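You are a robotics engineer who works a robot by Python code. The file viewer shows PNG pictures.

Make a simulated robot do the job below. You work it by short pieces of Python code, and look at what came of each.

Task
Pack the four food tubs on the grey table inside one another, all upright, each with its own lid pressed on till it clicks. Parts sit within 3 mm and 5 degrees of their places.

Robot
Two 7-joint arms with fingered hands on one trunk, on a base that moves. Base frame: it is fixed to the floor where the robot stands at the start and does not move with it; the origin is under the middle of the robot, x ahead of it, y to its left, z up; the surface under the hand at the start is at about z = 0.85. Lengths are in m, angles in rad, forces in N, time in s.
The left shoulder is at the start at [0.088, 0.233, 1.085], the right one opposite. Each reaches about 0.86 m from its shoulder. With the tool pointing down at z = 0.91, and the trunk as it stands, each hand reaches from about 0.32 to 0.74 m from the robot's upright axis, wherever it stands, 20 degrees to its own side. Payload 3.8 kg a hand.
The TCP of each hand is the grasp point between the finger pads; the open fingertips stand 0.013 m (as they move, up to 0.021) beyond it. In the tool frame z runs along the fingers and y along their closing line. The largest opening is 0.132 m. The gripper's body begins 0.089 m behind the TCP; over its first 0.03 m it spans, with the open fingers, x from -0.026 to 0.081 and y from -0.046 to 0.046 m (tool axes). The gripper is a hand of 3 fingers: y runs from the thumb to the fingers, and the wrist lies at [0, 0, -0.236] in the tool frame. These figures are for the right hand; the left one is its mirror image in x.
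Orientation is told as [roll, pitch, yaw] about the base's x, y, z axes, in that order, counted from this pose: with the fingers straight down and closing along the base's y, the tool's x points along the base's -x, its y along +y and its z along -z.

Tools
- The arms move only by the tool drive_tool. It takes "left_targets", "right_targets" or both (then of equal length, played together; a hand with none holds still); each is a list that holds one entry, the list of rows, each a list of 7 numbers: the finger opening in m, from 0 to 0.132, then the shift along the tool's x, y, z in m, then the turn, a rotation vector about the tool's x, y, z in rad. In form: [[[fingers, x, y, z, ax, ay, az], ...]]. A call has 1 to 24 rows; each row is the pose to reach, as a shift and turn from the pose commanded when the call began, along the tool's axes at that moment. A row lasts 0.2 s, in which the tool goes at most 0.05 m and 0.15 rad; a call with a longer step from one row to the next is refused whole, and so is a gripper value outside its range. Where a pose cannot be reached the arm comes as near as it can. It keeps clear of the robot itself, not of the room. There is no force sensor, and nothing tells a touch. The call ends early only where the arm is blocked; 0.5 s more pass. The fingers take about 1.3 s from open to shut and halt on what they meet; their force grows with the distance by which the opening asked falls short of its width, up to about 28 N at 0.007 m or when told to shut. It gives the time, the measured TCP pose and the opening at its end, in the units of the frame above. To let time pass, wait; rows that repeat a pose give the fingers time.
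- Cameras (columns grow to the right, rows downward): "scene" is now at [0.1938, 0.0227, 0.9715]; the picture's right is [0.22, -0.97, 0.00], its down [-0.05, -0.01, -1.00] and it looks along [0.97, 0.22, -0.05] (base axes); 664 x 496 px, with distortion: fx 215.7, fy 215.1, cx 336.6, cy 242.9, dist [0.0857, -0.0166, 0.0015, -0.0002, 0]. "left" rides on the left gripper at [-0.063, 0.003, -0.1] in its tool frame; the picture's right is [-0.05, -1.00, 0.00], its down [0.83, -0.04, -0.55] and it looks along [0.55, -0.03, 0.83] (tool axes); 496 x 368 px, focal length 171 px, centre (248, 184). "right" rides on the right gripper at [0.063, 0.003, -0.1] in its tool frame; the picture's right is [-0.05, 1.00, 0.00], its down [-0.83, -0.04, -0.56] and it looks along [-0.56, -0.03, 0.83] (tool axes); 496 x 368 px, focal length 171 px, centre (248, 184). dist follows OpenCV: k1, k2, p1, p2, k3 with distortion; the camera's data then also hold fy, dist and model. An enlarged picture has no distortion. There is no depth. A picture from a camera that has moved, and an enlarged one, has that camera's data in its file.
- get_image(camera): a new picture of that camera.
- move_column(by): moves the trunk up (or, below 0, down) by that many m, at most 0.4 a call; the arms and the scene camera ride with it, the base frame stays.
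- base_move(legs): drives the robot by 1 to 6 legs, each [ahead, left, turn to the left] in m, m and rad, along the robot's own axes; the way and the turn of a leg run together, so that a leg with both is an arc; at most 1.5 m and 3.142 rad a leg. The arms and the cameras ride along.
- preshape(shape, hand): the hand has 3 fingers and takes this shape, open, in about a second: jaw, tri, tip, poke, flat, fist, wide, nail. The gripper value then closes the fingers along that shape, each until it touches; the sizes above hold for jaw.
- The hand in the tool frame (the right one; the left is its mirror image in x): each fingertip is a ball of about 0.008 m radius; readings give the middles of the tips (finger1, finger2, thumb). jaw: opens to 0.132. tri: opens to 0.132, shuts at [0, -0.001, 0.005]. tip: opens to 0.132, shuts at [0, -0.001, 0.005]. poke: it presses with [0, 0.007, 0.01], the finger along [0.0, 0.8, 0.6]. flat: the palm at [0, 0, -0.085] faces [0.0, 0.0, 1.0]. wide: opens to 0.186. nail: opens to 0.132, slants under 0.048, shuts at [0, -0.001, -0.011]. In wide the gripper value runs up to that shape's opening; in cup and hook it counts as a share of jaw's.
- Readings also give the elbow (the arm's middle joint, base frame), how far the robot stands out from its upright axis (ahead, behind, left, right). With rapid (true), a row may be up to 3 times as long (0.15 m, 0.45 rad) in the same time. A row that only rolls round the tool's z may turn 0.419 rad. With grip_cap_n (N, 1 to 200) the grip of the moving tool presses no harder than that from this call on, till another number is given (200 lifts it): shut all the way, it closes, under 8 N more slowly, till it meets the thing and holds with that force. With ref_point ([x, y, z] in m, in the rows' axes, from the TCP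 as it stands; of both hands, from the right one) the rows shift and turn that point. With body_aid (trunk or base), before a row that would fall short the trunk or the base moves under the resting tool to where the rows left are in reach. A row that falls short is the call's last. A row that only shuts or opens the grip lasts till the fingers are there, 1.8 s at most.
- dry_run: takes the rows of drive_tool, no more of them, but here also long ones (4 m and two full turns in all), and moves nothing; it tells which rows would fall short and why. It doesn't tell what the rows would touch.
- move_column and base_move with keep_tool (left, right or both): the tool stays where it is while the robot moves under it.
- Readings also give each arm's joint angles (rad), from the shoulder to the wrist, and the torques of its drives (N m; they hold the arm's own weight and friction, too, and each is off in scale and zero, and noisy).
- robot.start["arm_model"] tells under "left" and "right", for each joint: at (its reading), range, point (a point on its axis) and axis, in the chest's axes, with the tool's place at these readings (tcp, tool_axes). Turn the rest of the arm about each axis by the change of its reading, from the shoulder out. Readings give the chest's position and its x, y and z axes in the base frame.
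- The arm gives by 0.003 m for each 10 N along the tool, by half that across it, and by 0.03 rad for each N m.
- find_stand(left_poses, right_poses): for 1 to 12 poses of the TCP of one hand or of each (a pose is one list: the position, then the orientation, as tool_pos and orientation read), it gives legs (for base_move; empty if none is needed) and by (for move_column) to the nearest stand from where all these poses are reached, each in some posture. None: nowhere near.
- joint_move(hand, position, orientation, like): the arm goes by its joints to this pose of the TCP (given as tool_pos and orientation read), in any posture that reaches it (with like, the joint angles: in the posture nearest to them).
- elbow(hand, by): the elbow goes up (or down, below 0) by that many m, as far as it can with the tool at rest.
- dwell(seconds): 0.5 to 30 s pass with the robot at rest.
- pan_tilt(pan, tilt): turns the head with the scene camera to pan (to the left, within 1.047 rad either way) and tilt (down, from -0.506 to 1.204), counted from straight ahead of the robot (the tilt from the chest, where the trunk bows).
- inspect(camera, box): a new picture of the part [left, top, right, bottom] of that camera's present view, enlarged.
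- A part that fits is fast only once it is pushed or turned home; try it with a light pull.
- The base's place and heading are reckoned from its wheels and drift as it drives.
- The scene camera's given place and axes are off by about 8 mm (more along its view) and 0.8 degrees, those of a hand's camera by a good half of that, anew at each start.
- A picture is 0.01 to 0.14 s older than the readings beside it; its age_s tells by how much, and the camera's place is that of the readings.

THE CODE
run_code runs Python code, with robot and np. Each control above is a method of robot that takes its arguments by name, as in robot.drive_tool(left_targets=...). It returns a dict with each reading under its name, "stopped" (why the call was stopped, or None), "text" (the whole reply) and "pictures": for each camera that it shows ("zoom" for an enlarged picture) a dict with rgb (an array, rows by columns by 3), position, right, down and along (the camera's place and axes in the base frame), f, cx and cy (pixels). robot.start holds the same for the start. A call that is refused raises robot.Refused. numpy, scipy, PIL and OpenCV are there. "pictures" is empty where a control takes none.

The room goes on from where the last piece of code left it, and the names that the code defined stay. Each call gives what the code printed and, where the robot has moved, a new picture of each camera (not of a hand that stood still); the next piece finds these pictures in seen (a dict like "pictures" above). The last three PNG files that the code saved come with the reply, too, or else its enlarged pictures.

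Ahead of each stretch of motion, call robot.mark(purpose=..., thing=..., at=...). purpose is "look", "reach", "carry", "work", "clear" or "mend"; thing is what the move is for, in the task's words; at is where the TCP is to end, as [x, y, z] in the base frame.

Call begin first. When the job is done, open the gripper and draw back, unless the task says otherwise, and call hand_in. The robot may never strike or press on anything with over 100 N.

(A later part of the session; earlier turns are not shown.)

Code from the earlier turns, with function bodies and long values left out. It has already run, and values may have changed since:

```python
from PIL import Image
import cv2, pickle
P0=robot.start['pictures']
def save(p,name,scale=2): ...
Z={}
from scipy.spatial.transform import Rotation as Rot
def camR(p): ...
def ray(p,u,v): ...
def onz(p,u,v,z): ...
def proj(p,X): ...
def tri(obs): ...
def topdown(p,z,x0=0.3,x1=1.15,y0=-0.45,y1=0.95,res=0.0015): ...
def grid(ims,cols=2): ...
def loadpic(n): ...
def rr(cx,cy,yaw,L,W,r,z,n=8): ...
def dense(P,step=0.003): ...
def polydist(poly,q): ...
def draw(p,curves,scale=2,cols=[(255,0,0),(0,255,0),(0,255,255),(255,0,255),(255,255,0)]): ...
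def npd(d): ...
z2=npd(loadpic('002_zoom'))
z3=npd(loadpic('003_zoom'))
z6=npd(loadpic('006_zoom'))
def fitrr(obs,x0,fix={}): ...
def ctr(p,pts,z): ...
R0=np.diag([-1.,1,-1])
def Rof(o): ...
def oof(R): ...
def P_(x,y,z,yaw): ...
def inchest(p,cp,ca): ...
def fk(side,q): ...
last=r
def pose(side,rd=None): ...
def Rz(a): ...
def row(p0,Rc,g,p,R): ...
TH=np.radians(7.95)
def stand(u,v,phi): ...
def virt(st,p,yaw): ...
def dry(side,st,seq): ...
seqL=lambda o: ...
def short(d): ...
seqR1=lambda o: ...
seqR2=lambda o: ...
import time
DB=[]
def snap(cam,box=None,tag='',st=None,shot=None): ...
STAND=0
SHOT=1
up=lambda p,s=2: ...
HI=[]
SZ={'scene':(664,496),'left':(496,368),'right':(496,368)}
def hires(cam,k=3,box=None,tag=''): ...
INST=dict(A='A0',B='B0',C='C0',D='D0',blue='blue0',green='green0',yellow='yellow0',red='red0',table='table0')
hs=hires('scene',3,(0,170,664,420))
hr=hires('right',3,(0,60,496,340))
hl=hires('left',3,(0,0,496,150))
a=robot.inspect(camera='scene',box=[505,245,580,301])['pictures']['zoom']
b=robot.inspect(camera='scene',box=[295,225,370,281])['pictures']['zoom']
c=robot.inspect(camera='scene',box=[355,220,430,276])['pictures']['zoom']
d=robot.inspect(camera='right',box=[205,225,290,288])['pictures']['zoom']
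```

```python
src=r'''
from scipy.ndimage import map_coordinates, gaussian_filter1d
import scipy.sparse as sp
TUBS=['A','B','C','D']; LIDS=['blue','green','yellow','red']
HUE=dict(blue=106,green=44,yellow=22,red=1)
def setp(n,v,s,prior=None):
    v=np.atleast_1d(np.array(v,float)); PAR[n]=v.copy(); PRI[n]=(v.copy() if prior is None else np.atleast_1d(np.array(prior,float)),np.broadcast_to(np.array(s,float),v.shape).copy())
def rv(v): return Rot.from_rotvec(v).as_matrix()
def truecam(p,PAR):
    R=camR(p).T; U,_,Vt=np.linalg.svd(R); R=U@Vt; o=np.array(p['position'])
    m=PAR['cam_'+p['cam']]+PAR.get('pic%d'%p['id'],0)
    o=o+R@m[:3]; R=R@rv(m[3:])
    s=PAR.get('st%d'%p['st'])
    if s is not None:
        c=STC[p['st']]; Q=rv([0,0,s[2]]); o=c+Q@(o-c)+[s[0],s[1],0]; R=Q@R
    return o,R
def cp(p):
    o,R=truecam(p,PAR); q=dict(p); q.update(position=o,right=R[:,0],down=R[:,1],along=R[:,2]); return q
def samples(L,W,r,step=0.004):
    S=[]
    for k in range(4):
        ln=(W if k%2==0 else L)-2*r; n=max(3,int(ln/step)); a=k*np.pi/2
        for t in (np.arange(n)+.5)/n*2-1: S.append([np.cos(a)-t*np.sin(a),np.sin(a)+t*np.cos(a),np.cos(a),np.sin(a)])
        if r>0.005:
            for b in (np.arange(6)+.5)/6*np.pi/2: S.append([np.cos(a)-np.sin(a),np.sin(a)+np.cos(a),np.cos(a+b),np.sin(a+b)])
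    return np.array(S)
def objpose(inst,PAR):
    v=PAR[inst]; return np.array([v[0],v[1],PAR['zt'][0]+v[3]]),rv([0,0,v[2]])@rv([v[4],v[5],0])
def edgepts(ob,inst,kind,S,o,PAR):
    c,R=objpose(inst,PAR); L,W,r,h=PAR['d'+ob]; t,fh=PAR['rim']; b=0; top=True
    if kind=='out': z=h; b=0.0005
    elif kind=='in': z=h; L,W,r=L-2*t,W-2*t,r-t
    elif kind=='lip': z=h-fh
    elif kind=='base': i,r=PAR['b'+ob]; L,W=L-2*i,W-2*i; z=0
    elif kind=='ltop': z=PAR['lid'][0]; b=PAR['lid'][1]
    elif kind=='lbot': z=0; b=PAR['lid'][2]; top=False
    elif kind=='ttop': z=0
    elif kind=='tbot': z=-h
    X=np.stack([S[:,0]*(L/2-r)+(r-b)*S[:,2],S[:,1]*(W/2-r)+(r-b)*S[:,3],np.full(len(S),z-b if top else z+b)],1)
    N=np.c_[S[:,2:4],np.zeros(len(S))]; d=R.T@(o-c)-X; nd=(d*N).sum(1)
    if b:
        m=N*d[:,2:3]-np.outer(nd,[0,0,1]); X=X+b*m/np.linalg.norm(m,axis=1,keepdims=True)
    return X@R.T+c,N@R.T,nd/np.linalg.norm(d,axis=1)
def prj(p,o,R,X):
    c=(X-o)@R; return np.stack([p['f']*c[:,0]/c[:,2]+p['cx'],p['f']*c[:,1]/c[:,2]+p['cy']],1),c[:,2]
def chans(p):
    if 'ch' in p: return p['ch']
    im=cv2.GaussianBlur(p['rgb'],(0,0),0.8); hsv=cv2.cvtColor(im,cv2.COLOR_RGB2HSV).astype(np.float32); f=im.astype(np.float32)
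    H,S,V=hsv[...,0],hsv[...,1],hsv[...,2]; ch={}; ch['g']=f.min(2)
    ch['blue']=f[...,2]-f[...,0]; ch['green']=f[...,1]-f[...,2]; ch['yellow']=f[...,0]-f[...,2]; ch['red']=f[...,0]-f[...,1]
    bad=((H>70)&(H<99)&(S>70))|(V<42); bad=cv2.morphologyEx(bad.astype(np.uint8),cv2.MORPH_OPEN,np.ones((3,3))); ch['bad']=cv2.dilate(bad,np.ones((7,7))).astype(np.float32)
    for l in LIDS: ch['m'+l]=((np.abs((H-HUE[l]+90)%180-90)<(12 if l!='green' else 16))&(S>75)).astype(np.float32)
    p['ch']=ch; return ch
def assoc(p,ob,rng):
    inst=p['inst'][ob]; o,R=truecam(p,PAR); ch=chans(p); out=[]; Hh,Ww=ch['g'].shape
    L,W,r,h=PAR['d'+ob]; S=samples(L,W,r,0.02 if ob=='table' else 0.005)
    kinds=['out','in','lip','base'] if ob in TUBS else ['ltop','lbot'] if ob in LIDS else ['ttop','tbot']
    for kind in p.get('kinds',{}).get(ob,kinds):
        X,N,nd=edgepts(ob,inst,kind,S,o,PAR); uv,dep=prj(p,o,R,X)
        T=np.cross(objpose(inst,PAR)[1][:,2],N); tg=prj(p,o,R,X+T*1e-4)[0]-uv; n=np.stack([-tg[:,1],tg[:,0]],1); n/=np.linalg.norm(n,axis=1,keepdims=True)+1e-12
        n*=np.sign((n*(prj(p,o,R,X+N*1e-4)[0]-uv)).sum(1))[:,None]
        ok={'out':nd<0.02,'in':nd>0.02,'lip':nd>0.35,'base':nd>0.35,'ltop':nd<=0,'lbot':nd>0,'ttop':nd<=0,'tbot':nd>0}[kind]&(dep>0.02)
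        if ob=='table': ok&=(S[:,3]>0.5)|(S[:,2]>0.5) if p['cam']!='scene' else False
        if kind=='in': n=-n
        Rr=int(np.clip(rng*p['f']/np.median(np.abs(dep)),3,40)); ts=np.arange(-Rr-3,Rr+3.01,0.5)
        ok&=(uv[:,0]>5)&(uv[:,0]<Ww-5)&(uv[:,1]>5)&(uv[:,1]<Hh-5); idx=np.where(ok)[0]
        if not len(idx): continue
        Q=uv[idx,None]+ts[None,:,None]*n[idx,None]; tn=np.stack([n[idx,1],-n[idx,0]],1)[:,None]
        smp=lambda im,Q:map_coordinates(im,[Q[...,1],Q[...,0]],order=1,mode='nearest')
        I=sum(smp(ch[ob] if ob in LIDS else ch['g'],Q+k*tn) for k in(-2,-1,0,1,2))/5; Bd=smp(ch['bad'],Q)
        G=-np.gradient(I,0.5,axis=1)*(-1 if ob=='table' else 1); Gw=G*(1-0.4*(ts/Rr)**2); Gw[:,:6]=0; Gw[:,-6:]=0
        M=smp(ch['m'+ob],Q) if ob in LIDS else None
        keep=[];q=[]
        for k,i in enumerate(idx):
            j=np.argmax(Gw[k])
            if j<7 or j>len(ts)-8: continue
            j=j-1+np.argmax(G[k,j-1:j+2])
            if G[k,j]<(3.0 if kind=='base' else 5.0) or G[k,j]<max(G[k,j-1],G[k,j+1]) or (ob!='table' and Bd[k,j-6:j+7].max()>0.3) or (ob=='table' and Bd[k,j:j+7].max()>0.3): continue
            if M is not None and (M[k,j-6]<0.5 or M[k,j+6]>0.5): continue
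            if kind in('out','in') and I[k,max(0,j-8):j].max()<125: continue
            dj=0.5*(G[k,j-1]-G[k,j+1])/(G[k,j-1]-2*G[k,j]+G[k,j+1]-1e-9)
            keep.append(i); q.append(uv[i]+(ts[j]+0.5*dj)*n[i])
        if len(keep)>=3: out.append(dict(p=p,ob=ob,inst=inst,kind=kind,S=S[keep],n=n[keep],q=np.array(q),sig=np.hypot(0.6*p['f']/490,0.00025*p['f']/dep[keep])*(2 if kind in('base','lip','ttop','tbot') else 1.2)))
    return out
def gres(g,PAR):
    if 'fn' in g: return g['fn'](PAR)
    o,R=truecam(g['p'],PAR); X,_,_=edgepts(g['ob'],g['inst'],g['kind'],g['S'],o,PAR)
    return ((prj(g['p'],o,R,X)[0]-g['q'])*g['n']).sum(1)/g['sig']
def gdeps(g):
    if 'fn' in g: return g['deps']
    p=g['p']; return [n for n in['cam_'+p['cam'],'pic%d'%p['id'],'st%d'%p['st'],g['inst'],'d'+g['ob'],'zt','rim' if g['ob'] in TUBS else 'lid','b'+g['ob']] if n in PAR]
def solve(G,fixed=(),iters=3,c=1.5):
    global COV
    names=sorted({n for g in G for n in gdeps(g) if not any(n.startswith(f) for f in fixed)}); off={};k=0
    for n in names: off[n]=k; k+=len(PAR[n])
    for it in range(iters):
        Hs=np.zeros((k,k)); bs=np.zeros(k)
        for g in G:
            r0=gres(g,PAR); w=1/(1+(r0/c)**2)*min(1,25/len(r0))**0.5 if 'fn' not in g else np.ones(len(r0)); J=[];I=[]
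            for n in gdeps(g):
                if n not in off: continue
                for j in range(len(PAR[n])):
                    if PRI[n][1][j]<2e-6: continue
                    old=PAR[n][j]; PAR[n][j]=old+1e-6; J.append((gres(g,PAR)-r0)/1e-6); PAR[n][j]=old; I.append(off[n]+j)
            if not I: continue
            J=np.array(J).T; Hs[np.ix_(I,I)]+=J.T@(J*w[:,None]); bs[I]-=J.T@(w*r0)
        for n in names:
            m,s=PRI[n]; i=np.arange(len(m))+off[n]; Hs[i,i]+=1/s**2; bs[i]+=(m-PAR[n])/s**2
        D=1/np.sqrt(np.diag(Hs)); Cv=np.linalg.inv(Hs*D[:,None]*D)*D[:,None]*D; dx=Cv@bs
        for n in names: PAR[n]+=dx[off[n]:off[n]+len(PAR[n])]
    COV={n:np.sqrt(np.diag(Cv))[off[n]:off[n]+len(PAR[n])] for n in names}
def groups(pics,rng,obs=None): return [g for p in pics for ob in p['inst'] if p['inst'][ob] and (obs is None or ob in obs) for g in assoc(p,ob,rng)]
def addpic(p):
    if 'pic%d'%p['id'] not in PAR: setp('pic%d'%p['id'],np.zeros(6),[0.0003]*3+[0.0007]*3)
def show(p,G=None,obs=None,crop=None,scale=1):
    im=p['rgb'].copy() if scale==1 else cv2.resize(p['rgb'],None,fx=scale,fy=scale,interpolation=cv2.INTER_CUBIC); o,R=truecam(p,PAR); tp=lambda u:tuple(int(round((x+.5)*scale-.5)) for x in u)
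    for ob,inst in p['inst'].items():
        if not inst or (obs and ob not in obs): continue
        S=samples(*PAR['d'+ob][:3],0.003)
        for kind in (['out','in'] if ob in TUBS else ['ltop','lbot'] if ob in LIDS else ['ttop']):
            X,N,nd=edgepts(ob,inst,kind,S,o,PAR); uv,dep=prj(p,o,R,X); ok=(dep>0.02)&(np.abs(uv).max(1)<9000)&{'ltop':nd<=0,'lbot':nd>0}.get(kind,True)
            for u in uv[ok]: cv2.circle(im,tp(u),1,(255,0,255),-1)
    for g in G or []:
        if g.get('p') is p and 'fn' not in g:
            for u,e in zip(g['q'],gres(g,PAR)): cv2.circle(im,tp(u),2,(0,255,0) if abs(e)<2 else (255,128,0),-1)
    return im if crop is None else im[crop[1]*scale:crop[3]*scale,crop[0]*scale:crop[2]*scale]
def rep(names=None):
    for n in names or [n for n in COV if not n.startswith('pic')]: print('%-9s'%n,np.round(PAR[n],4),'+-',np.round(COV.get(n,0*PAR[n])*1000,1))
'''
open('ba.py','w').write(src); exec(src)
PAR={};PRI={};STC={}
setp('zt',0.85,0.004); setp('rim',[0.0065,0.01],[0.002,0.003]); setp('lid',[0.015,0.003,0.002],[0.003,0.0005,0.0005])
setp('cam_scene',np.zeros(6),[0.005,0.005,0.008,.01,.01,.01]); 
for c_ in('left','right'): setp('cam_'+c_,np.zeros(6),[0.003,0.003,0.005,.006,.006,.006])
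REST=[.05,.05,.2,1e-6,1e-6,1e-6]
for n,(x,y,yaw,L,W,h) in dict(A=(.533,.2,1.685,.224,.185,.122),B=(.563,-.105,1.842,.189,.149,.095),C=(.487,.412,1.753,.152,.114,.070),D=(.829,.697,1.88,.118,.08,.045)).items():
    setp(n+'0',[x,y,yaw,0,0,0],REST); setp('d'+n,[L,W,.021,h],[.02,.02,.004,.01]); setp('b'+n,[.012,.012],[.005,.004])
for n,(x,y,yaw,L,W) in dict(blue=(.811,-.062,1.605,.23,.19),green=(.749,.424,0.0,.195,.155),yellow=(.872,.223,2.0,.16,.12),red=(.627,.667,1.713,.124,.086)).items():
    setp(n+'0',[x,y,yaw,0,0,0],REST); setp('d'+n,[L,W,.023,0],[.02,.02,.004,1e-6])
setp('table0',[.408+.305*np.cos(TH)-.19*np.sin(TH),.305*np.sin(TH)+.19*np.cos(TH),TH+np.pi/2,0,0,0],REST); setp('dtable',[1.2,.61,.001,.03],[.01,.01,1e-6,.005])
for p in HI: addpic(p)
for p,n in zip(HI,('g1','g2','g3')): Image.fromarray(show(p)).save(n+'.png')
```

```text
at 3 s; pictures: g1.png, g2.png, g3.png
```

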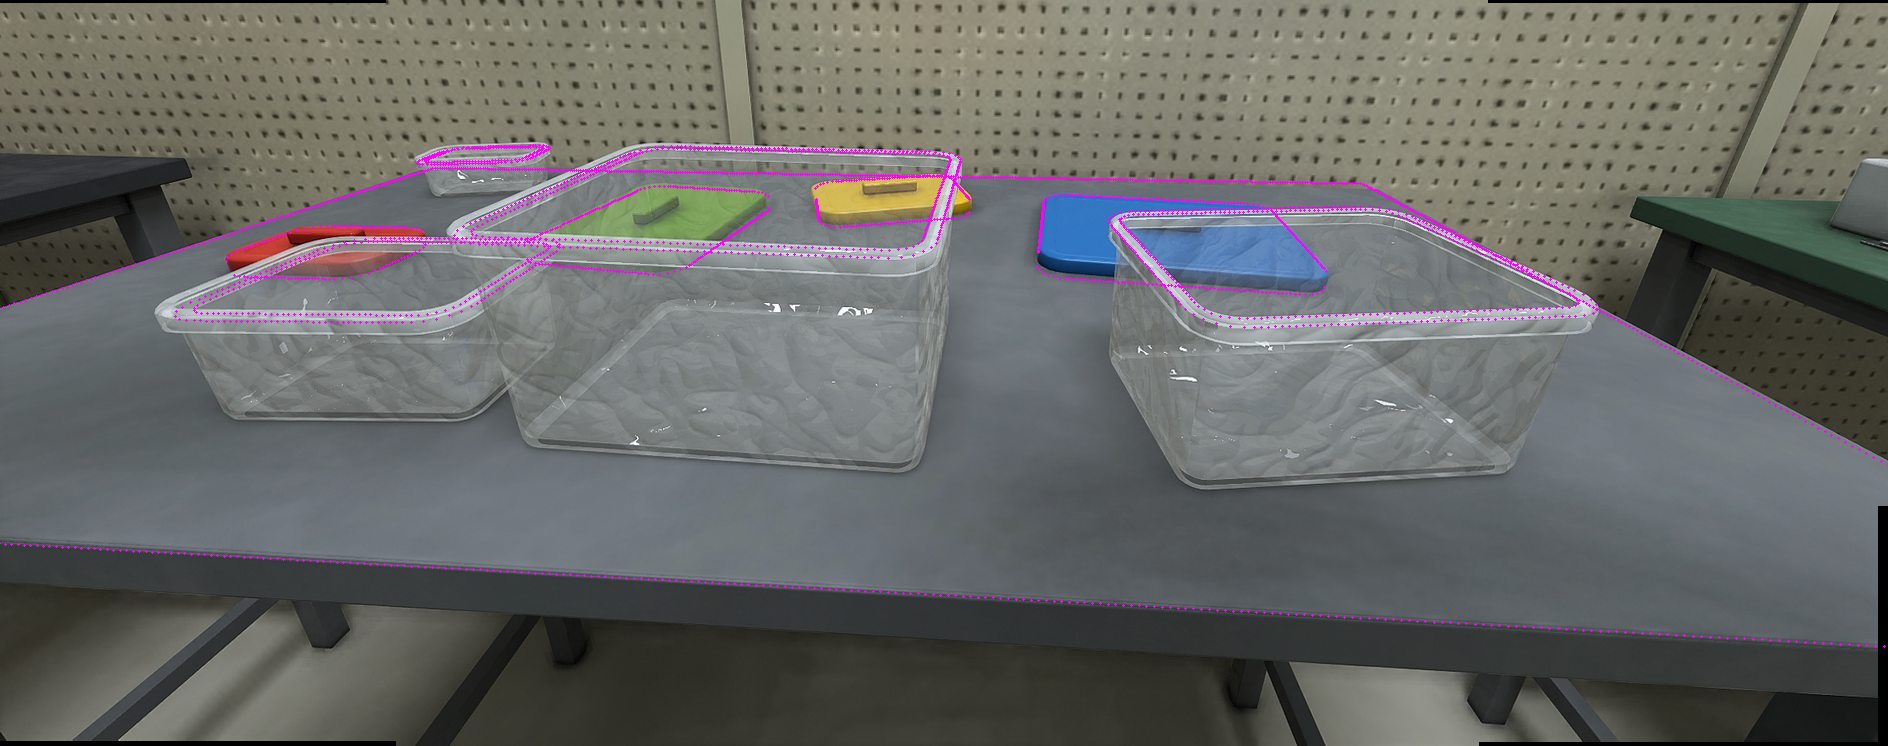

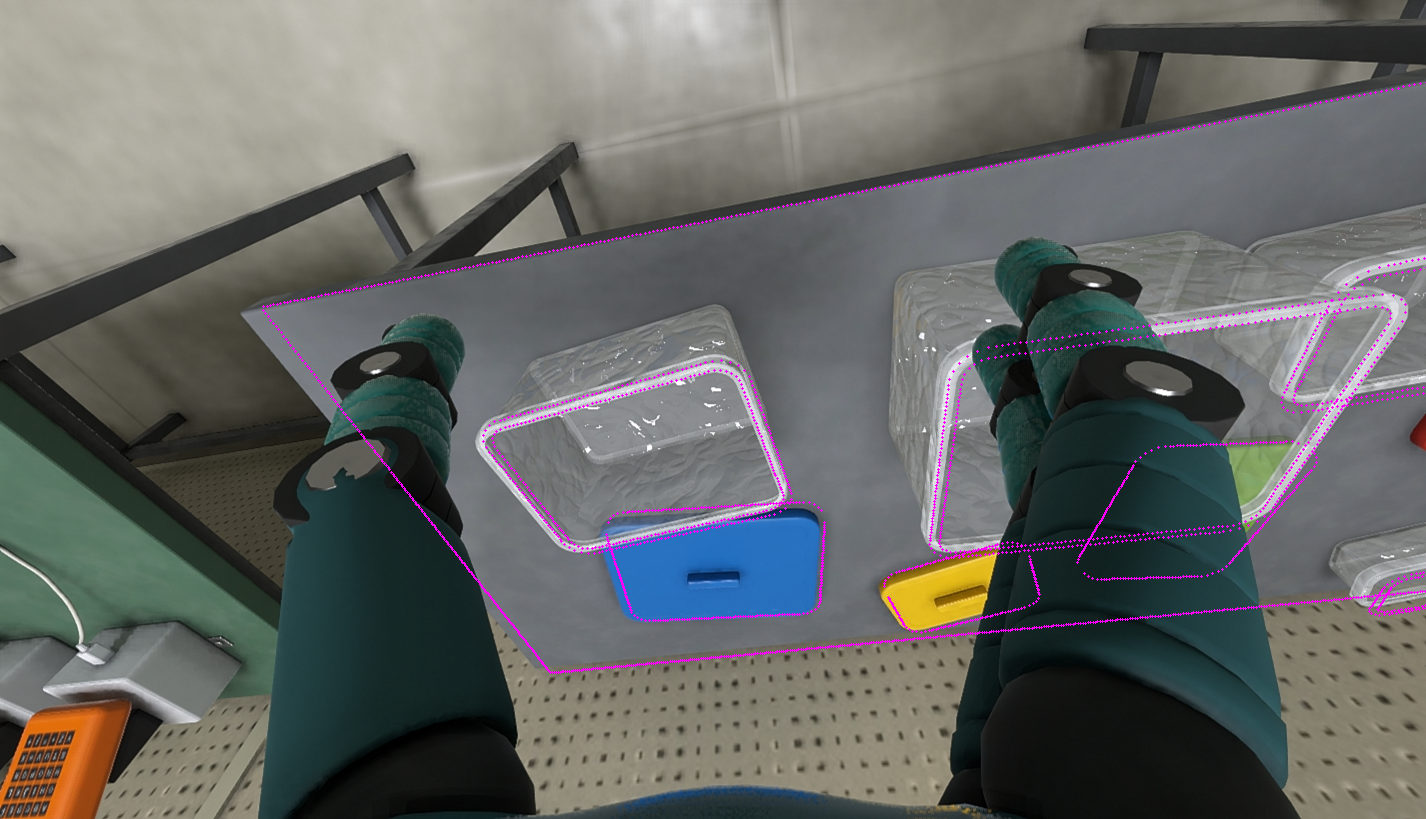

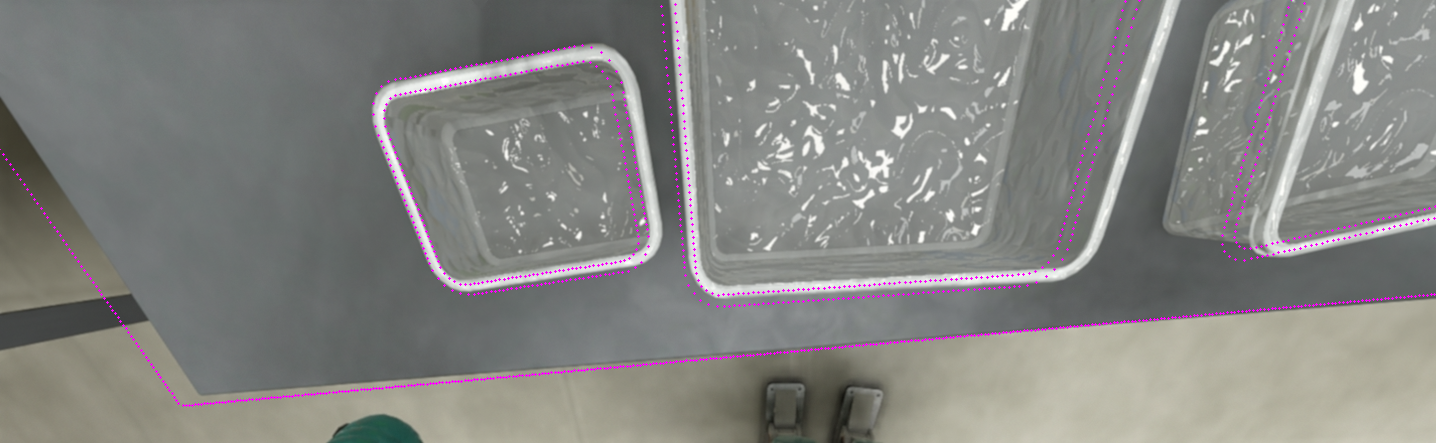

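```python
def addraw(p,cam,st=0):
    q={k:(np.array(p[k]) if k in('position','right','down','along') else p[k]) for k in('position','right','down','along','f','cx','cy','rgb')}
    q['cx']-=0.5; q['cy']-=0.5; q.update(cam=cam,st=st,id=len(HI),inst=dict(INST),tag='raw'); HI.append(q); addpic(q); return q
raw=[addraw(P0['right'],'right'),addraw(P0['left'],'left')]
t0=time.time()
PAR['A0'][1]+=0.003; PAR['dA'][0]+=0.004; PAR['C0'][1]+=0.003; PAR['dC'][0]+=0.005; PAR['table0'][1]-=0.02
for rng in (0.008,0.006,0.004):
    G=groups([hs],rng); solve(G,fixed=('cam','pic','zt'),c=3)
for rng in (0.015,0.008,0.005,0.004):
    G=groups([hs],0.004)+groups([hr],rng); solve(G,c=4)
for rng in (0.025,0.02,0.012,0.008,0.004):
    G=groups([hs,hr],0.004)+groups([hl],rng); solve(G,c=rng*800)
for rng in (0.004,0.003):
    G=groups(HI,rng); solve(G)
print(time.time()-t0); rep()
for p,n in zip(HI,('g1','g2','g3')): Image.fromarray(show(p,G)).save(n+'.png')
```

```text
11.732680559158325
A0        [0.5335 0.198  1.6752 0.     0.     0.    ] +- [2.4 2.1 3.8 0.  0.  0. ]
B0        [ 0.563  -0.1127  1.8453  0.      0.      0.    ] +- [2.5 2.2 3.9 0.  0.  0. ]
C0        [0.4844 0.4113 1.764  0.     0.     0.    ] +- [2.5 2.2 3.9 0.  0.  0. ]
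D0        [0.8261 0.6838 1.9582 0.     0.     0.    ] +- [ 3.7  3.6 15.1  0.   0.   0. ]
bA        [0.0093 0.0121] +- [0.3 1.2]
bB        [0.0098 0.0117] +- [0.3 0.9]
bC        [0.0098 0.0121] +- [0.4 1.4]
bD        [0.0165 0.0106] +- [1.  2.7]
blue0     [ 0.824  -0.0738  1.5899  0.      0.      0.    ] +- [2.9 2.7 4.2 0.  0.  0. ]
cam_left  [-0.0024 -0.0011  0.0097  0.0025 -0.0052 -0.0091] +- [2.1 2.3 2.3 2.  2.3 3.2]
cam_right [-0.002   0.0016 -0.0024  0.0001 -0.0008  0.0052] +- [2.  2.2 2.3 0.9 2.2 3.1]
cam_scene [ 0.0004 -0.0038 -0.0017 -0.0072  0.0108 -0.007 ] +- [2.1 2.1 2.4 1.  3.6 1.5]
dA        [0.2303 0.1803 0.021  0.123 ] +- [0.7 0.7 0.4 0.5]
dB        [0.1935 0.1438 0.0217 0.097 ] +- [0.7 0.5 0.4 0.4]
dC        [0.1578 0.1081 0.0215 0.0707] +- [0.6 0.4 0.3 0.4]
dD        [0.1231 0.0723 0.0227 0.0436] +- [1.  0.9 1.3 0.5]
dblue     [0.2396 0.1913 0.028  0.    ] +- [0.9 1.2 0.9 0. ]
dgreen    [0.1898 0.1415 0.024  0.    ] +- [1.6 1.1 2.  0. ]
dred      [0.1288 0.0798 0.0224 0.    ] +- [3.2 1.9 2.9 0. ]
dtable    [1.1995 0.61   0.001  0.0285] +- [10.  10.   0.   1.2]
dyellow   [0.1664 0.1212 0.0275 0.    ] +- [0.7 1.2 1.1 0. ]
green0    [0.7609 0.427  0.0304 0.     0.     0.    ] +- [3.  2.7 6.1 0.  0.  0. ]
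lid       [0.0109 0.0026 0.0019] +- [0.4 0.5 0.5]
red0      [0.6275 0.6554 1.7215 0.     0.     0.    ] +- [ 3.3  3.5 22.6  0.   0.   0. ]
rim       [0.0064 0.0107] +- [0.1 0.1]
table0    [0.6893 0.2059 1.7063 0.     0.     0.    ] +- [5.5 6.  3.7 0.  0.  0. ]
yellow0   [0.8792 0.2167 2.0415 0.     0.     0.    ] +- [3.  2.8 6.8 0.  0.  0. ]
zt        [0.851] +- [2.2]
at 3 s; pictures: g1.png, g2.png, g3.png
```

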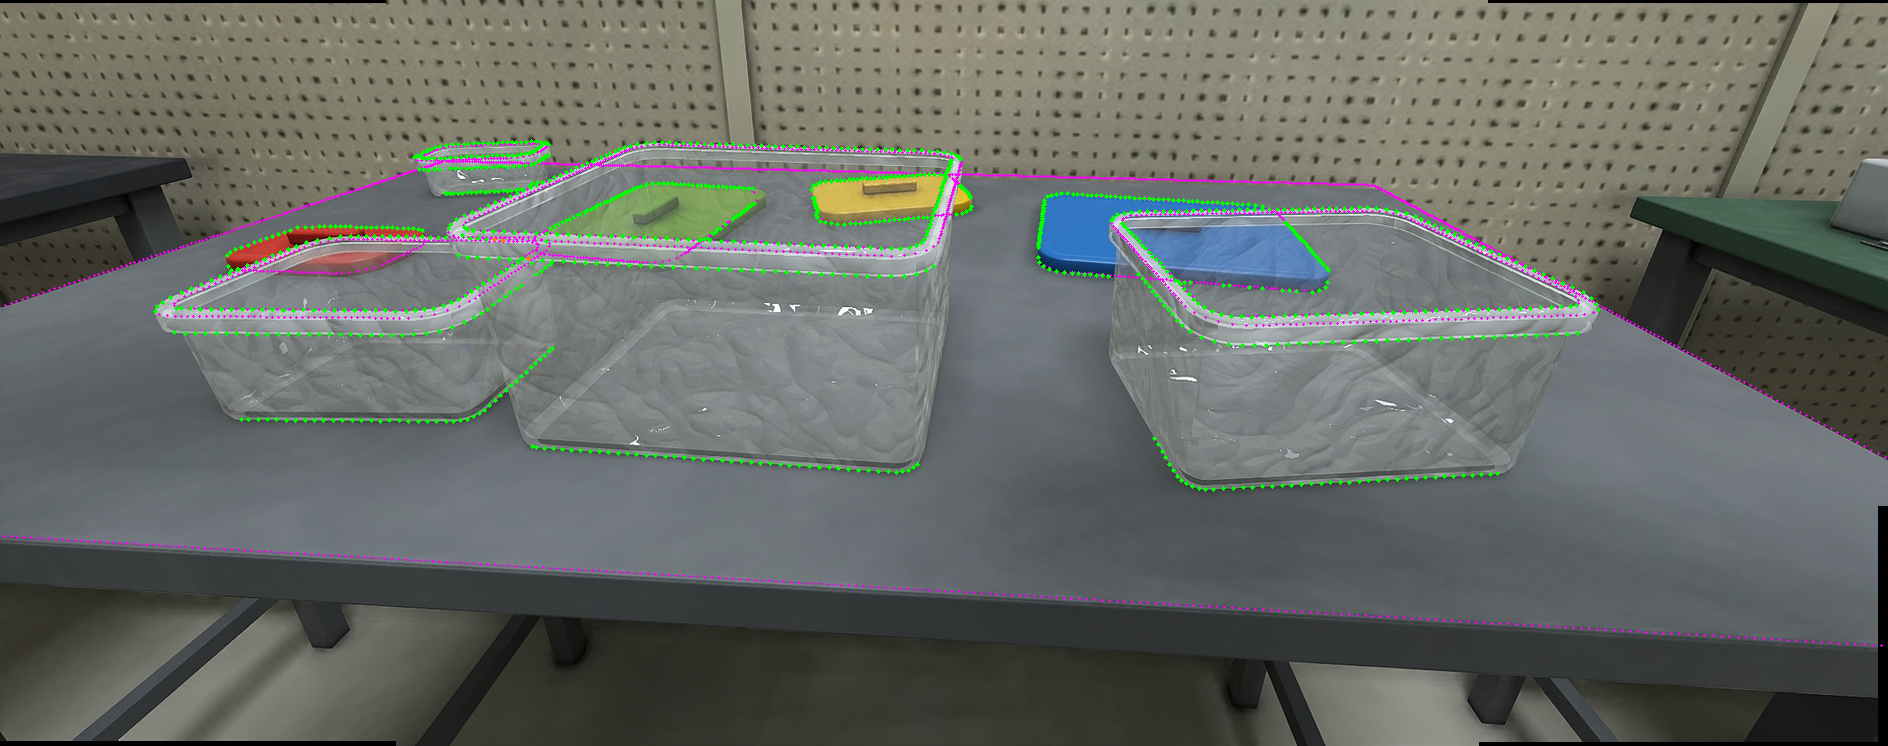

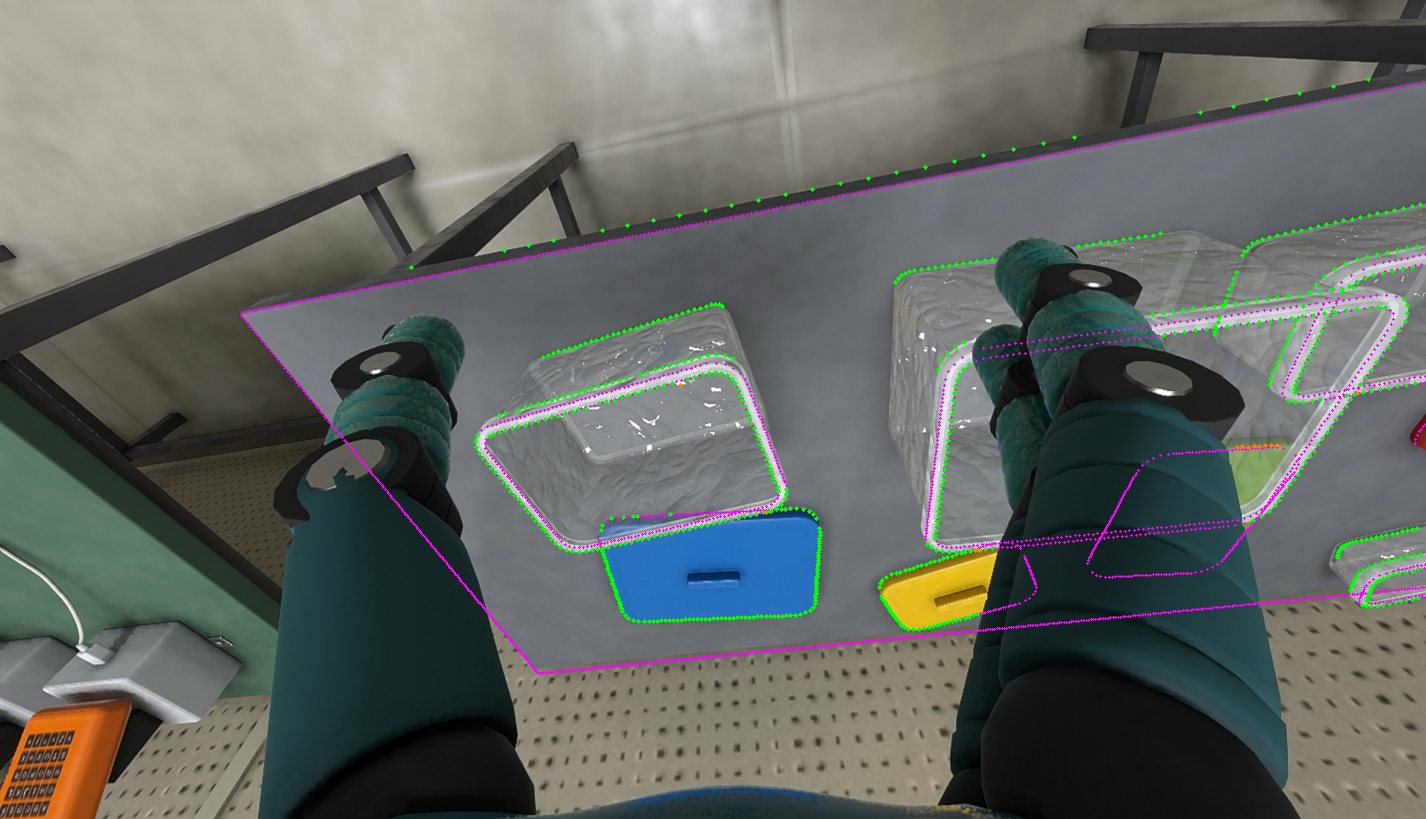

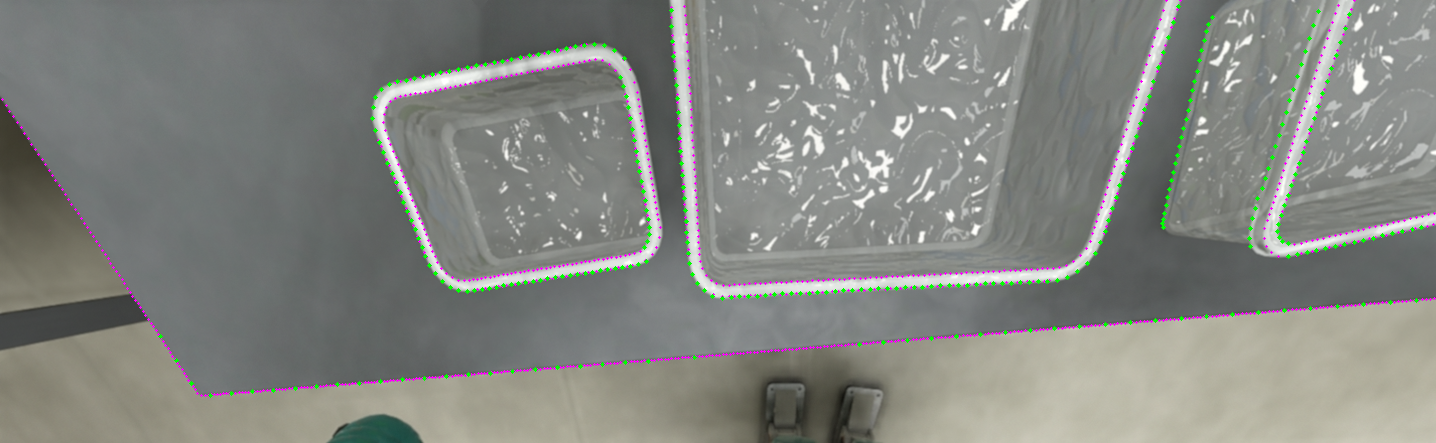

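```python
LOG=[]
def did(r,quiet=False):
    global last
    last=r; LOG.append(r)
    if not quiet:
        print('t',r['t'],'stopped',r['stopped'],'base',r.get('robot x, y, heading'),'trunk',r.get('trunk travel left (down, up)'))
        for s in('left','right'): print(' ',s,r[s+'_tool_pos'],r[s+'_orientation'],r[s+'_finger_gap'],r[s+'_joint angles'])
    return r
def leg_to(st):
    x,y,h=last['robot x, y, heading']; d=Rz(-h)[:2,:2]@(st[:2]-[x,y]); th=st[2]-h
    V=np.array([[np.sin(th),-(1-np.cos(th))],[1-np.cos(th),np.sin(th)]])/th
    return [float(v) for v in np.linalg.solve(V,d)]+[float(th)]
s1=stand(-0.19,0.37,-20); print(s1,leg_to(s1))
robot.mark(purpose="reach",thing="red lid of the smallest tub",at=[0.627,0.655,0.876])
did(robot.base_move(legs=[leg_to(s1)]))
print(last['text'][:200])
did(robot.pan_tilt(pan=0.6,tilt=0.6))
```

```text
[ 0.1687  0.3402 -0.2103] [0.12951055093239242, 0.3597803894284433, -0.2103121748653167]
t 7.1 stopped None base [0.1626, 0.3347, -0.209] trunk [-0.48, 0.002]
  left [0.6342, 0.5232, 1.2014] [0.0, -0.002, -0.205] 0.132 [1.766, 1.302, -0.967, 1.658, -1.218, 2.009, -0.7]
  right [0.5166, 0.2148, 1.0928] [-0.003, -0.003, -0.206] 0.1319 [1.644, 0.696, -0.901, 1.881, 1.742, -1.908, -0.007]
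t: 7.1
left_tool_pos: [0.6342, 0.5232, 1.2014]
left_orientation: [0.0, -0.002, -0.205]
left_finger_gap: 0.132
left_shape: jaw
left_fingertips: [[-0.0122, 0.0743, 0.0055], [0.0122, 0.0741, 0.0051], [0.
t 8.4 stopped None base [0.1626, 0.3348, -0.209] trunk [-0.48, 0.002]
  left [0.6339, 0.523, 1.2017] [0.0, -0.002, -0.205] 0.132 [1.766, 1.302, -0.967, 1.658, -1.218, 2.009, -0.7]
  right [0.5164, 0.2146, 1.093] [-0.003, -0.003, -0.206] 0.1319 [1.644, 0.696, -0.901, 1.881, 1.742, -1.908, -0.007]
at 8 s; pictures: scene, right, left
```

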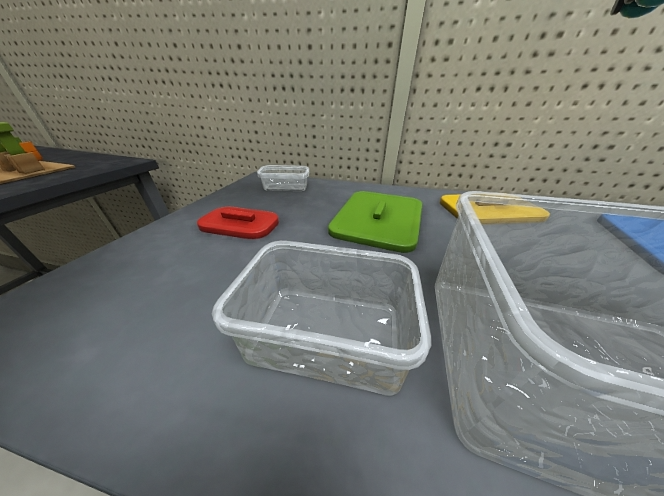

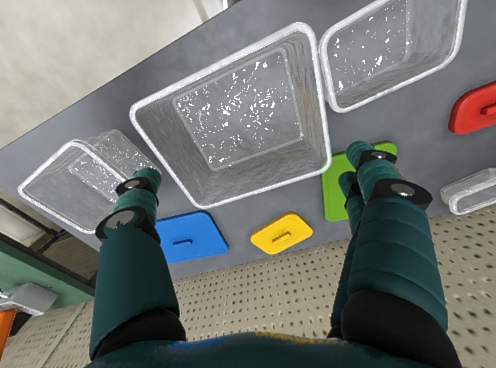

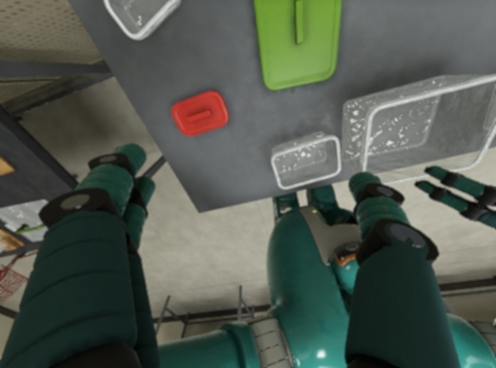

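```python
STAND=1; STC[1]=np.array([0.5,0.4,0]); setp('st1',[0,0,0],[0.015,0.015,0.03])
new=[hires('scene',3,(170,140,664,496)),hires('right',3,(0,0,496,270)),hires('left',3,(80,0,496,230))]
for p in new: addpic(p)
PAR['green0'][:3]=[0.757,0.424,0.03]; PAR['dgreen'][:3]=[0.204,0.154,0.027]; PAR['dred'][:3]=[.132,.082,.027]
for n in('dblue','dgreen','dyellow','dred'): PRI[n][0][2]=0.026
allbut=lambda *keep:tuple(n for n in PAR if n not in keep)
for rng in (0.015,0.01,0.006):
    G=groups(new,rng,obs=['A','C','B','blue','yellow']); solve(G,fixed=allbut('st1'),c=rng*600); print(PAR['st1'])
for rng in (0.012,0.008,0.005,0.003):
    G=groups(HI[:5],0.004)+groups(new,rng); solve(G,c=max(1.5,rng*400))
rep()
for p,n in zip(new,('g1','g2','g3')): Image.fromarray(show(p,G)).save(n+'.png')
```

```text
[ 0.0033  0.0033 -0.0056]
[ 0.0036  0.0032 -0.0065]
[ 0.0036  0.0026 -0.0064]
A0        [0.5365 0.1991 1.6736 0.     0.     0.    ] +- [1.5 1.6 2.8 0.  0.  0. ]
B0        [ 0.5658 -0.1111  1.8441  0.      0.      0.    ] +- [1.6 1.6 2.9 0.  0.  0. ]
C0        [0.4882 0.4119 1.762  0.     0.     0.    ] +- [1.7 1.8 2.8 0.  0.  0. ]
D0        [0.8284 0.6808 1.9608 0.     0.     0.    ] +- [2.7 2.6 4.4 0.  0.  0. ]
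bA        [0.0096 0.0115] +- [0.2 0.8]
bB        [0.01   0.0113] +- [0.2 0.8]
bC        [0.01   0.0127] +- [0.1 1.2]
bD        [0.0176 0.008 ] +- [0.4 1.7]
blue0     [ 0.8258 -0.0727  1.5894  0.      0.      0.    ] +- [2.1 2.  3.2 0.  0.  0. ]
cam_left  [-0.0036 -0.0054  0.0076 -0.0011 -0.0051 -0.007 ] +- [1.6 1.7 1.9 0.9 1.6 2.3]
cam_right [ 0.0002  0.0042 -0.0003  0.0009 -0.0029  0.0068] +- [1.3 1.2 1.9 0.6 1.6 2.3]
cam_scene [-0.0016 -0.0051  0.0019 -0.0073  0.0135 -0.0068] +- [1.4 1.8 1.3 0.6 2.4 1.3]
dA        [0.2297 0.1793 0.0208 0.1232] +- [0.6 0.5 0.3 0.3]
dB        [0.1934 0.1435 0.0217 0.0972] +- [0.5 0.4 0.3 0.3]
dC        [0.1573 0.1075 0.0212 0.0712] +- [0.4 0.3 0.2 0.2]
dD        [0.1214 0.0713 0.0213 0.0445] +- [0.4 0.4 0.5 0.2]
dblue     [0.2381 0.1876 0.0266 0.    ] +- [0.7 0.6 0.7 0. ]
dgreen    [0.2029 0.1524 0.026  0.    ] +- [0.6 0.4 0.5 0. ]
dred      [0.1312 0.0812 0.0267 0.    ] +- [0.5 0.3 0.5 0. ]
dtable    [1.1995 0.6099 0.001  0.0263] +- [10.  10.   0.   0.7]
dyellow   [0.1663 0.117  0.0264 0.    ] +- [0.5 0.5 0.6 0. ]
green0    [0.757  0.4195 0.0282 0.     0.     0.    ] +- [2.1 2.1 3.  0.  0.  0. ]
lid       [0.0116 0.0013 0.0003] +- [0.2 0.4 0.3]
red0      [0.6299 0.6515 1.7169 0.     0.     0.    ] +- [2.3 2.3 4.1 0.  0.  0. ]
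rim       [0.0064 0.0107] +- [0.1 0.1]
st1       [ 0.0044  0.0031 -0.0065] +- [1.  0.9 0.6]
table0    [0.6924 0.2066 1.7039 0.     0.     0.    ] +- [5.1 5.6 2.7 0.  0.  0. ]
yellow0   [0.8815 0.2176 2.0385 0.     0.     0.    ] +- [2.2 2.2 4.1 0.  0.  0. ]
zt        [0.8508] +- [2.]
at 8 s; pictures: g1.png, g2.png, g3.png
```

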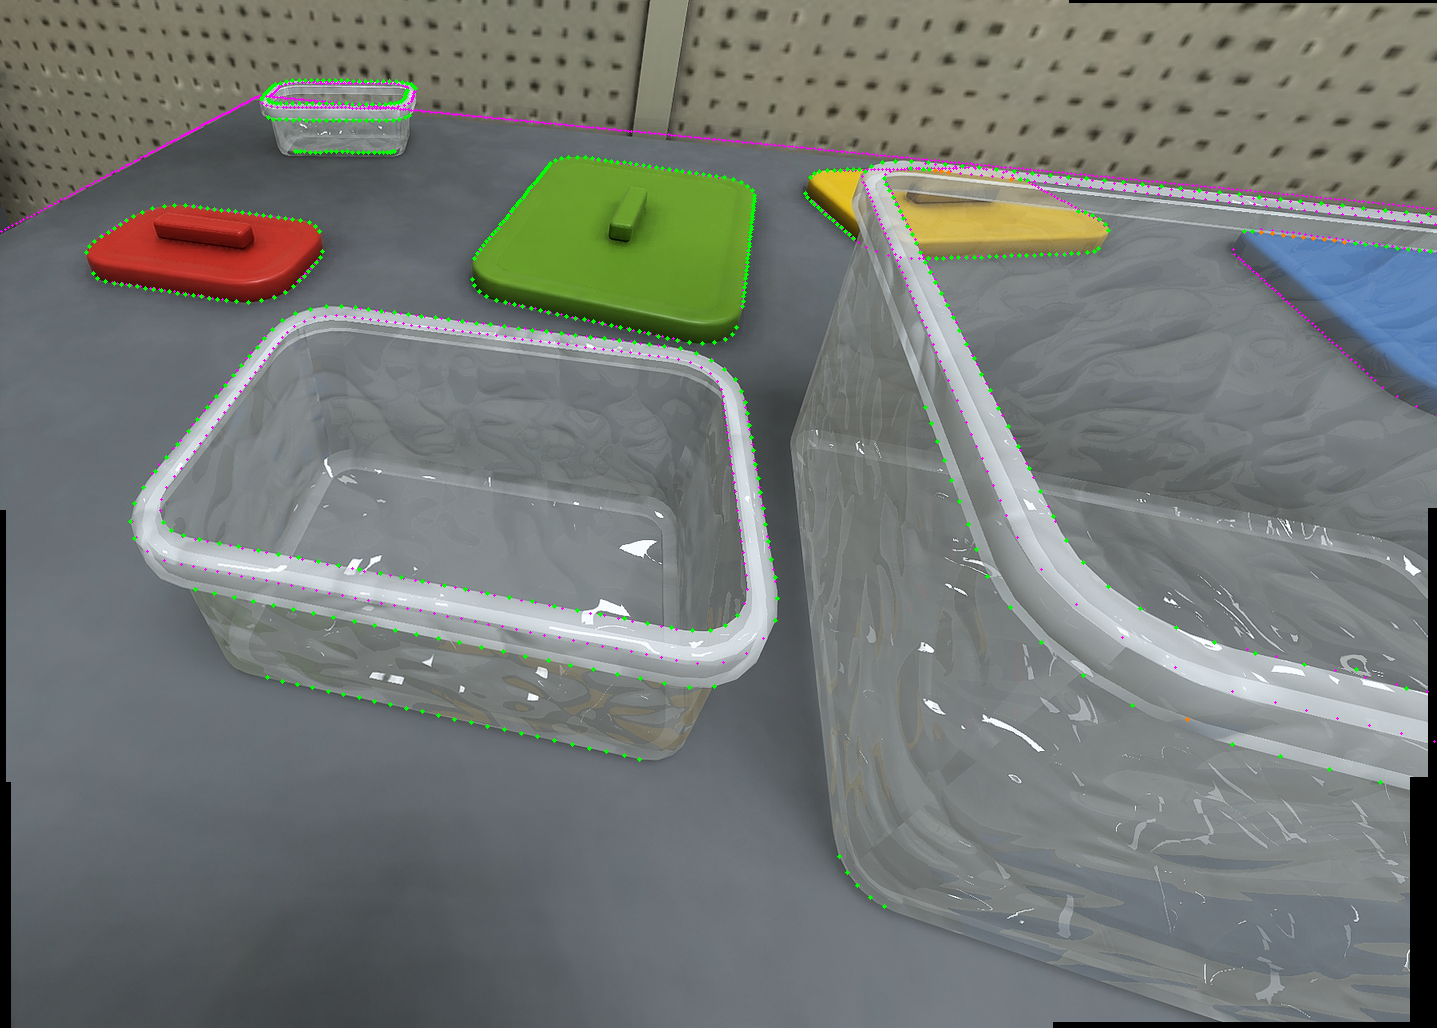

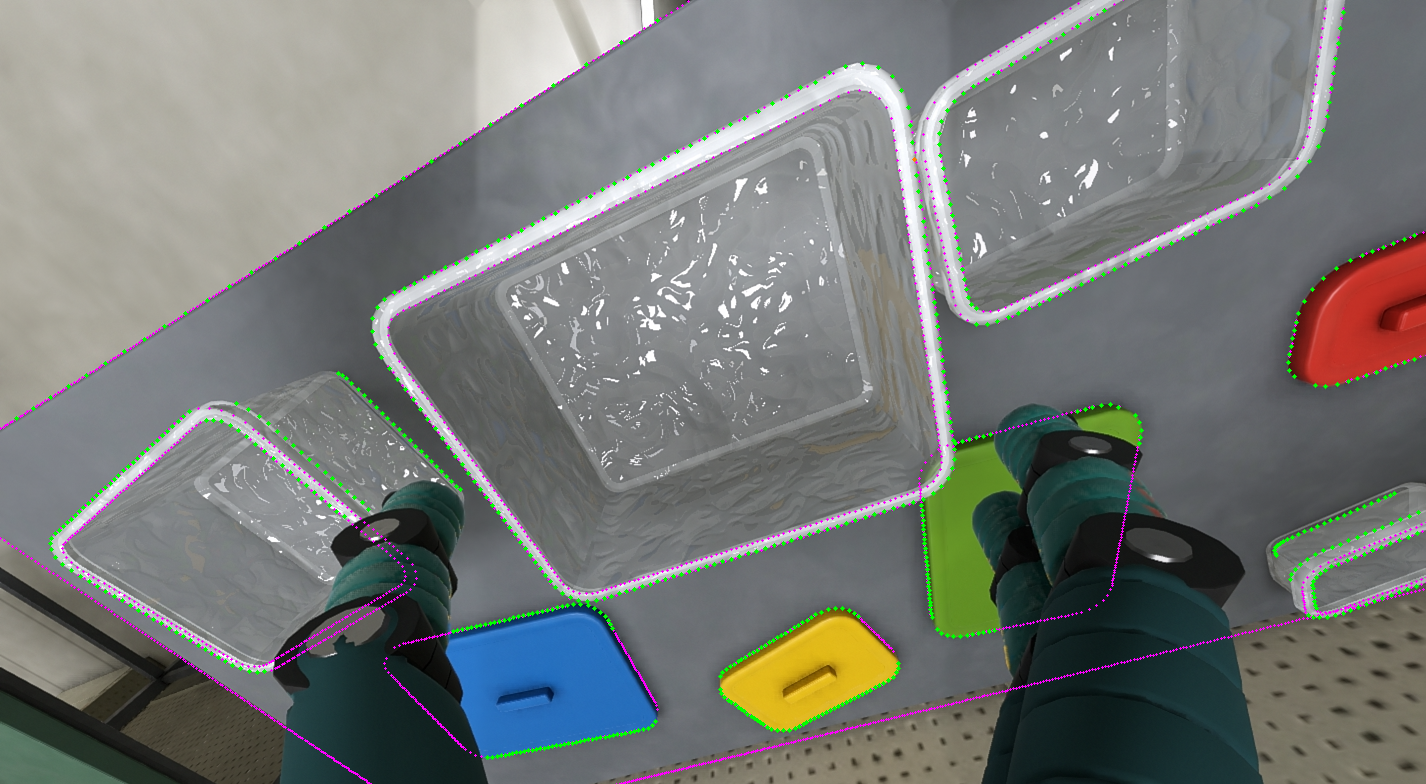

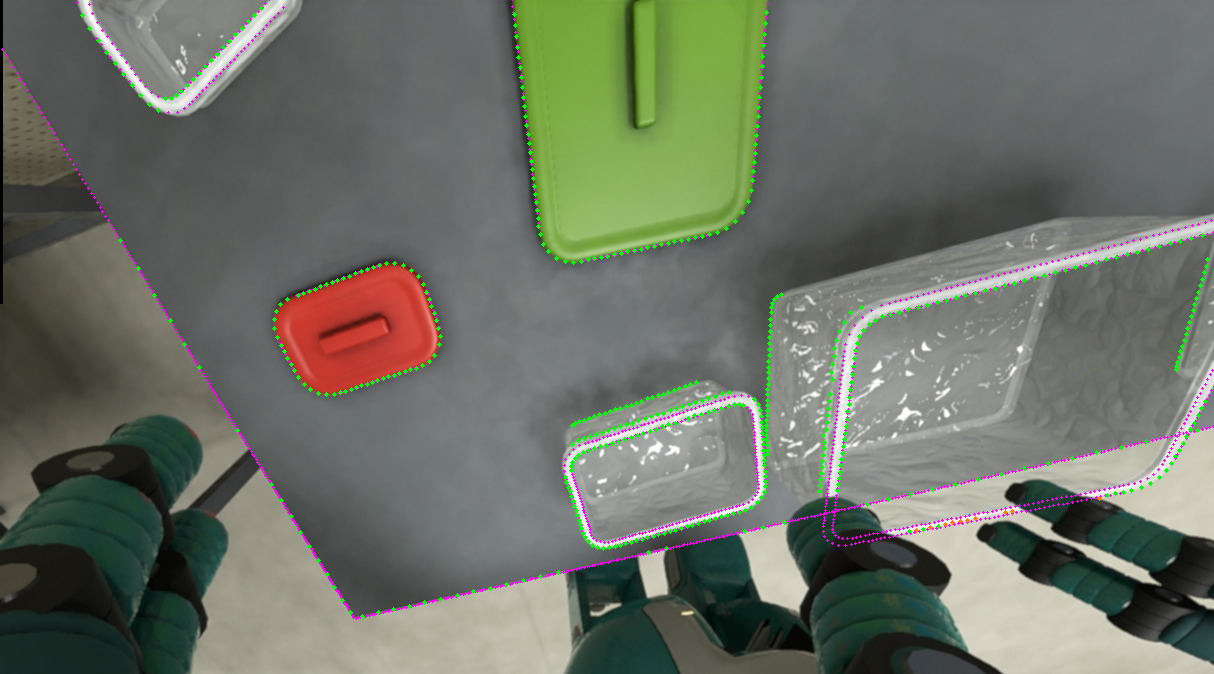

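```python
src2=r'''
def w2c(p,R=None):
    s=PAR.get('st%d'%STAND,np.zeros(3)); c=STC.get(STAND,np.zeros(3)); Q=Rz(s[2]); q=c+Q.T@(np.array(p,float)-[s[0],s[1],0]-c)
    return q if R is None else (q,Q.T@R)
def c2w(p,R=None):
    s=PAR.get('st%d'%STAND,np.zeros(3)); c=STC.get(STAND,np.zeros(3)); Q=Rz(s[2]); q=c+Q@(np.array(p,float)-c)+[s[0],s[1],0]
    return q if R is None else (q,Q@R)
def mkpath(p0,Rc,g0,wps,vmax=0.045,wmax=0.14,blend=0.04,nmin=2):
    P=[np.array(p0,float)]+[np.array(w[0],float) for w in wps]; Rs=[Rc]+[w[1] for w in wps]; Gs=[g0]+[w[2] for w in wps]
    rvs=[np.zeros(3)]+[Rot.from_matrix(Rc.T@R).as_rotvec() for R in Rs[1:]]
    V=np.array([np.r_[g,Rc.T@(p-P[0]),r] for g,p,r in zip(Gs,P,rvs)])
    cost=lambda d:np.maximum(np.maximum(np.linalg.norm(d[...,1:4],axis=-1)/vmax,np.linalg.norm(d[...,4:],axis=-1)/wmax),np.abs(d[...,0])/0.02)+1e-9
    pts=[V[0]]
    for i in range(1,len(V)-1):
        a,b=V[i-1]-V[i],V[i+1]-V[i]; ka=min(0.5,blend/(np.linalg.norm(a[1:4])+1e-9)); kb=min(0.5,blend/(np.linalg.norm(b[1:4])+1e-9))
        for t in np.linspace(0,1,9): pts.append(V[i]+(1-t)**2*ka*a+t*t*kb*b)
    pts.append(V[-1]); pts=np.array(pts); s=np.r_[0,np.cumsum(cost(np.diff(pts,axis=0)))]; T=s[-1]
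    n=max(nmin,int(np.ceil(T)))
    while True:
        k=np.arange(n); w=np.minimum(1,np.minimum((k+1)/2.5,(n-k)/3.0)); st=w/w.sum()*T
        if st.max()<=1.0001: break
        n+=1
    ss=np.cumsum(st); return np.stack([np.interp(ss,s,pts[:,j]) for j in range(7)],1)
def rebase(rows,r0):
    Rb=rv(r0[4:]); return np.array([np.r_[r[0],Rb.T@(r[1:4]-r0[1:4]),Rot.from_matrix(Rb.T@rv(r[4:])).as_rotvec()] for r in rows])
def play(side,rows,quiet=False,**kw):
    rows=np.array(rows,float)
    while len(rows):
        ch=rows[:24]; r=robot.drive_tool(**{side+'_targets':[ch.tolist()]},**kw); did(r,True)
        p,R=CMD[side]; CMD[side]=(p+R@ch[-1,1:4],R@rv(ch[-1,4:])); GR[side]=ch[-1,0]
        if r['stopped']: print('STOPPED',r['text'][:600]); break
        rows=rebase(rows[24:],ch[-1]) if len(rows)>24 else []
    if not quiet: status(side)
    return r
def status(side):
    p,R=pose(side); pc,Rc=CMD[side]
    print('t',last['t'],side,'pos',p,'ori',last[side+'_orientation'],'gap',last[side+'_finger_gap'],'meas-cmd mm',np.round((p-pc)*1000,1),'mrad',np.round(Rot.from_matrix(R@Rc.T).as_rotvec()*1000,1))
    print('  tips',last[side+'_fingertips'],'q',last[side+'_joint angles'],'tau',last[side+'_joint torques'],'trunk',last['trunk travel left (down, up)'])
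def go(side,wps,dry=False,extra=[],kw={},**k):
    p0,Rc=CMD[side]; W=[(*w2c(p,R),g) for p,R,g in wps]; rows=mkpath(p0,Rc,GR[side],W,**k)
    rows=np.vstack([rows]+[np.r_[g,rows[-1,1:]] for g in extra])
    d=robot.dry_run(**{side+'_targets':[rows[np.unique(np.linspace(0,len(rows)-1,min(24,len(rows))).round().astype(int))].tolist()]})
    ok='every row is in reach' in d['text']; print(len(rows),'rows;',short(d))
    if dry or not ok: return None
    return play(side,rows,**kw)
def RY(yaw): return Rz(yaw)@R0
'''
open('mv.py','w').write(src2); exec(src2)
CMD={s:pose(s) for s in('left','right')}; GR={'left':0.132,'right':0.132}
setp('bD',[0.0102,0.012],[0.0004,0.001])
# handle overlay
def boxcurves(inst,l=0.056,w=0.012,h=0.012):
    c,R=objpose(inst,PAR); z=PAR['lid'][0]
    return [rr(0,0,0,l,w,0.0005,zz)@R.T+c for zz in(z,z+h)]
a=snap('scene',[345,180,415,232]); b=snap('scene',[203,192,273,244]); c=snap('left',[165,85,240,140]); d=snap('right',[245,205,320,260])
def prep(p):
    q=dict(p); q['cx']-=.5; q['cy']-=.5; q['id']=-1; return cp(q)
Image.fromarray(grid([draw(prep(p),boxcurves(i),1 if p['cam']=='scene' else 1) for p,i in((a,'green0'),(b,'red0'),(c,'red0'),(d,'yellow0'))])).save('g1.png')
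x,y,yaw=PAR['red0'][:3]
robot.mark(purpose="reach",thing="red lid of the smallest tub",at=list(map(float,w2c([x,y,0.877]))))
go('left',[([x,y-0.02,1.08],RY(yaw-0.5),0.07),([x,y,0.96],RY(yaw),0.04)])
```

```text
16 rows; every row is in reach
t 12.1 left pos [0.6244 0.6488 0.9609] ori [0.005, -0.005, 1.721] gap 0.0361 meas-cmd mm [ 0.5 -0.5  0.9] mrad [ 4.2  5.7 -2.4]
  tips [[-0.0123, 0.0247, 0.0045], [0.0123, 0.025, 0.0038], [-0.0002, -0.022, 0.0021]] q [1.436, 1.662, -1.433, 1.943, -1.408, 1.326, 0.93] tau [8.95, 7.92, 7.09, -0.93, 0.03, 0.02, -0.06] trunk [-0.48, 0.002]
at 12 s; pictures: scene, left, g1.png
```

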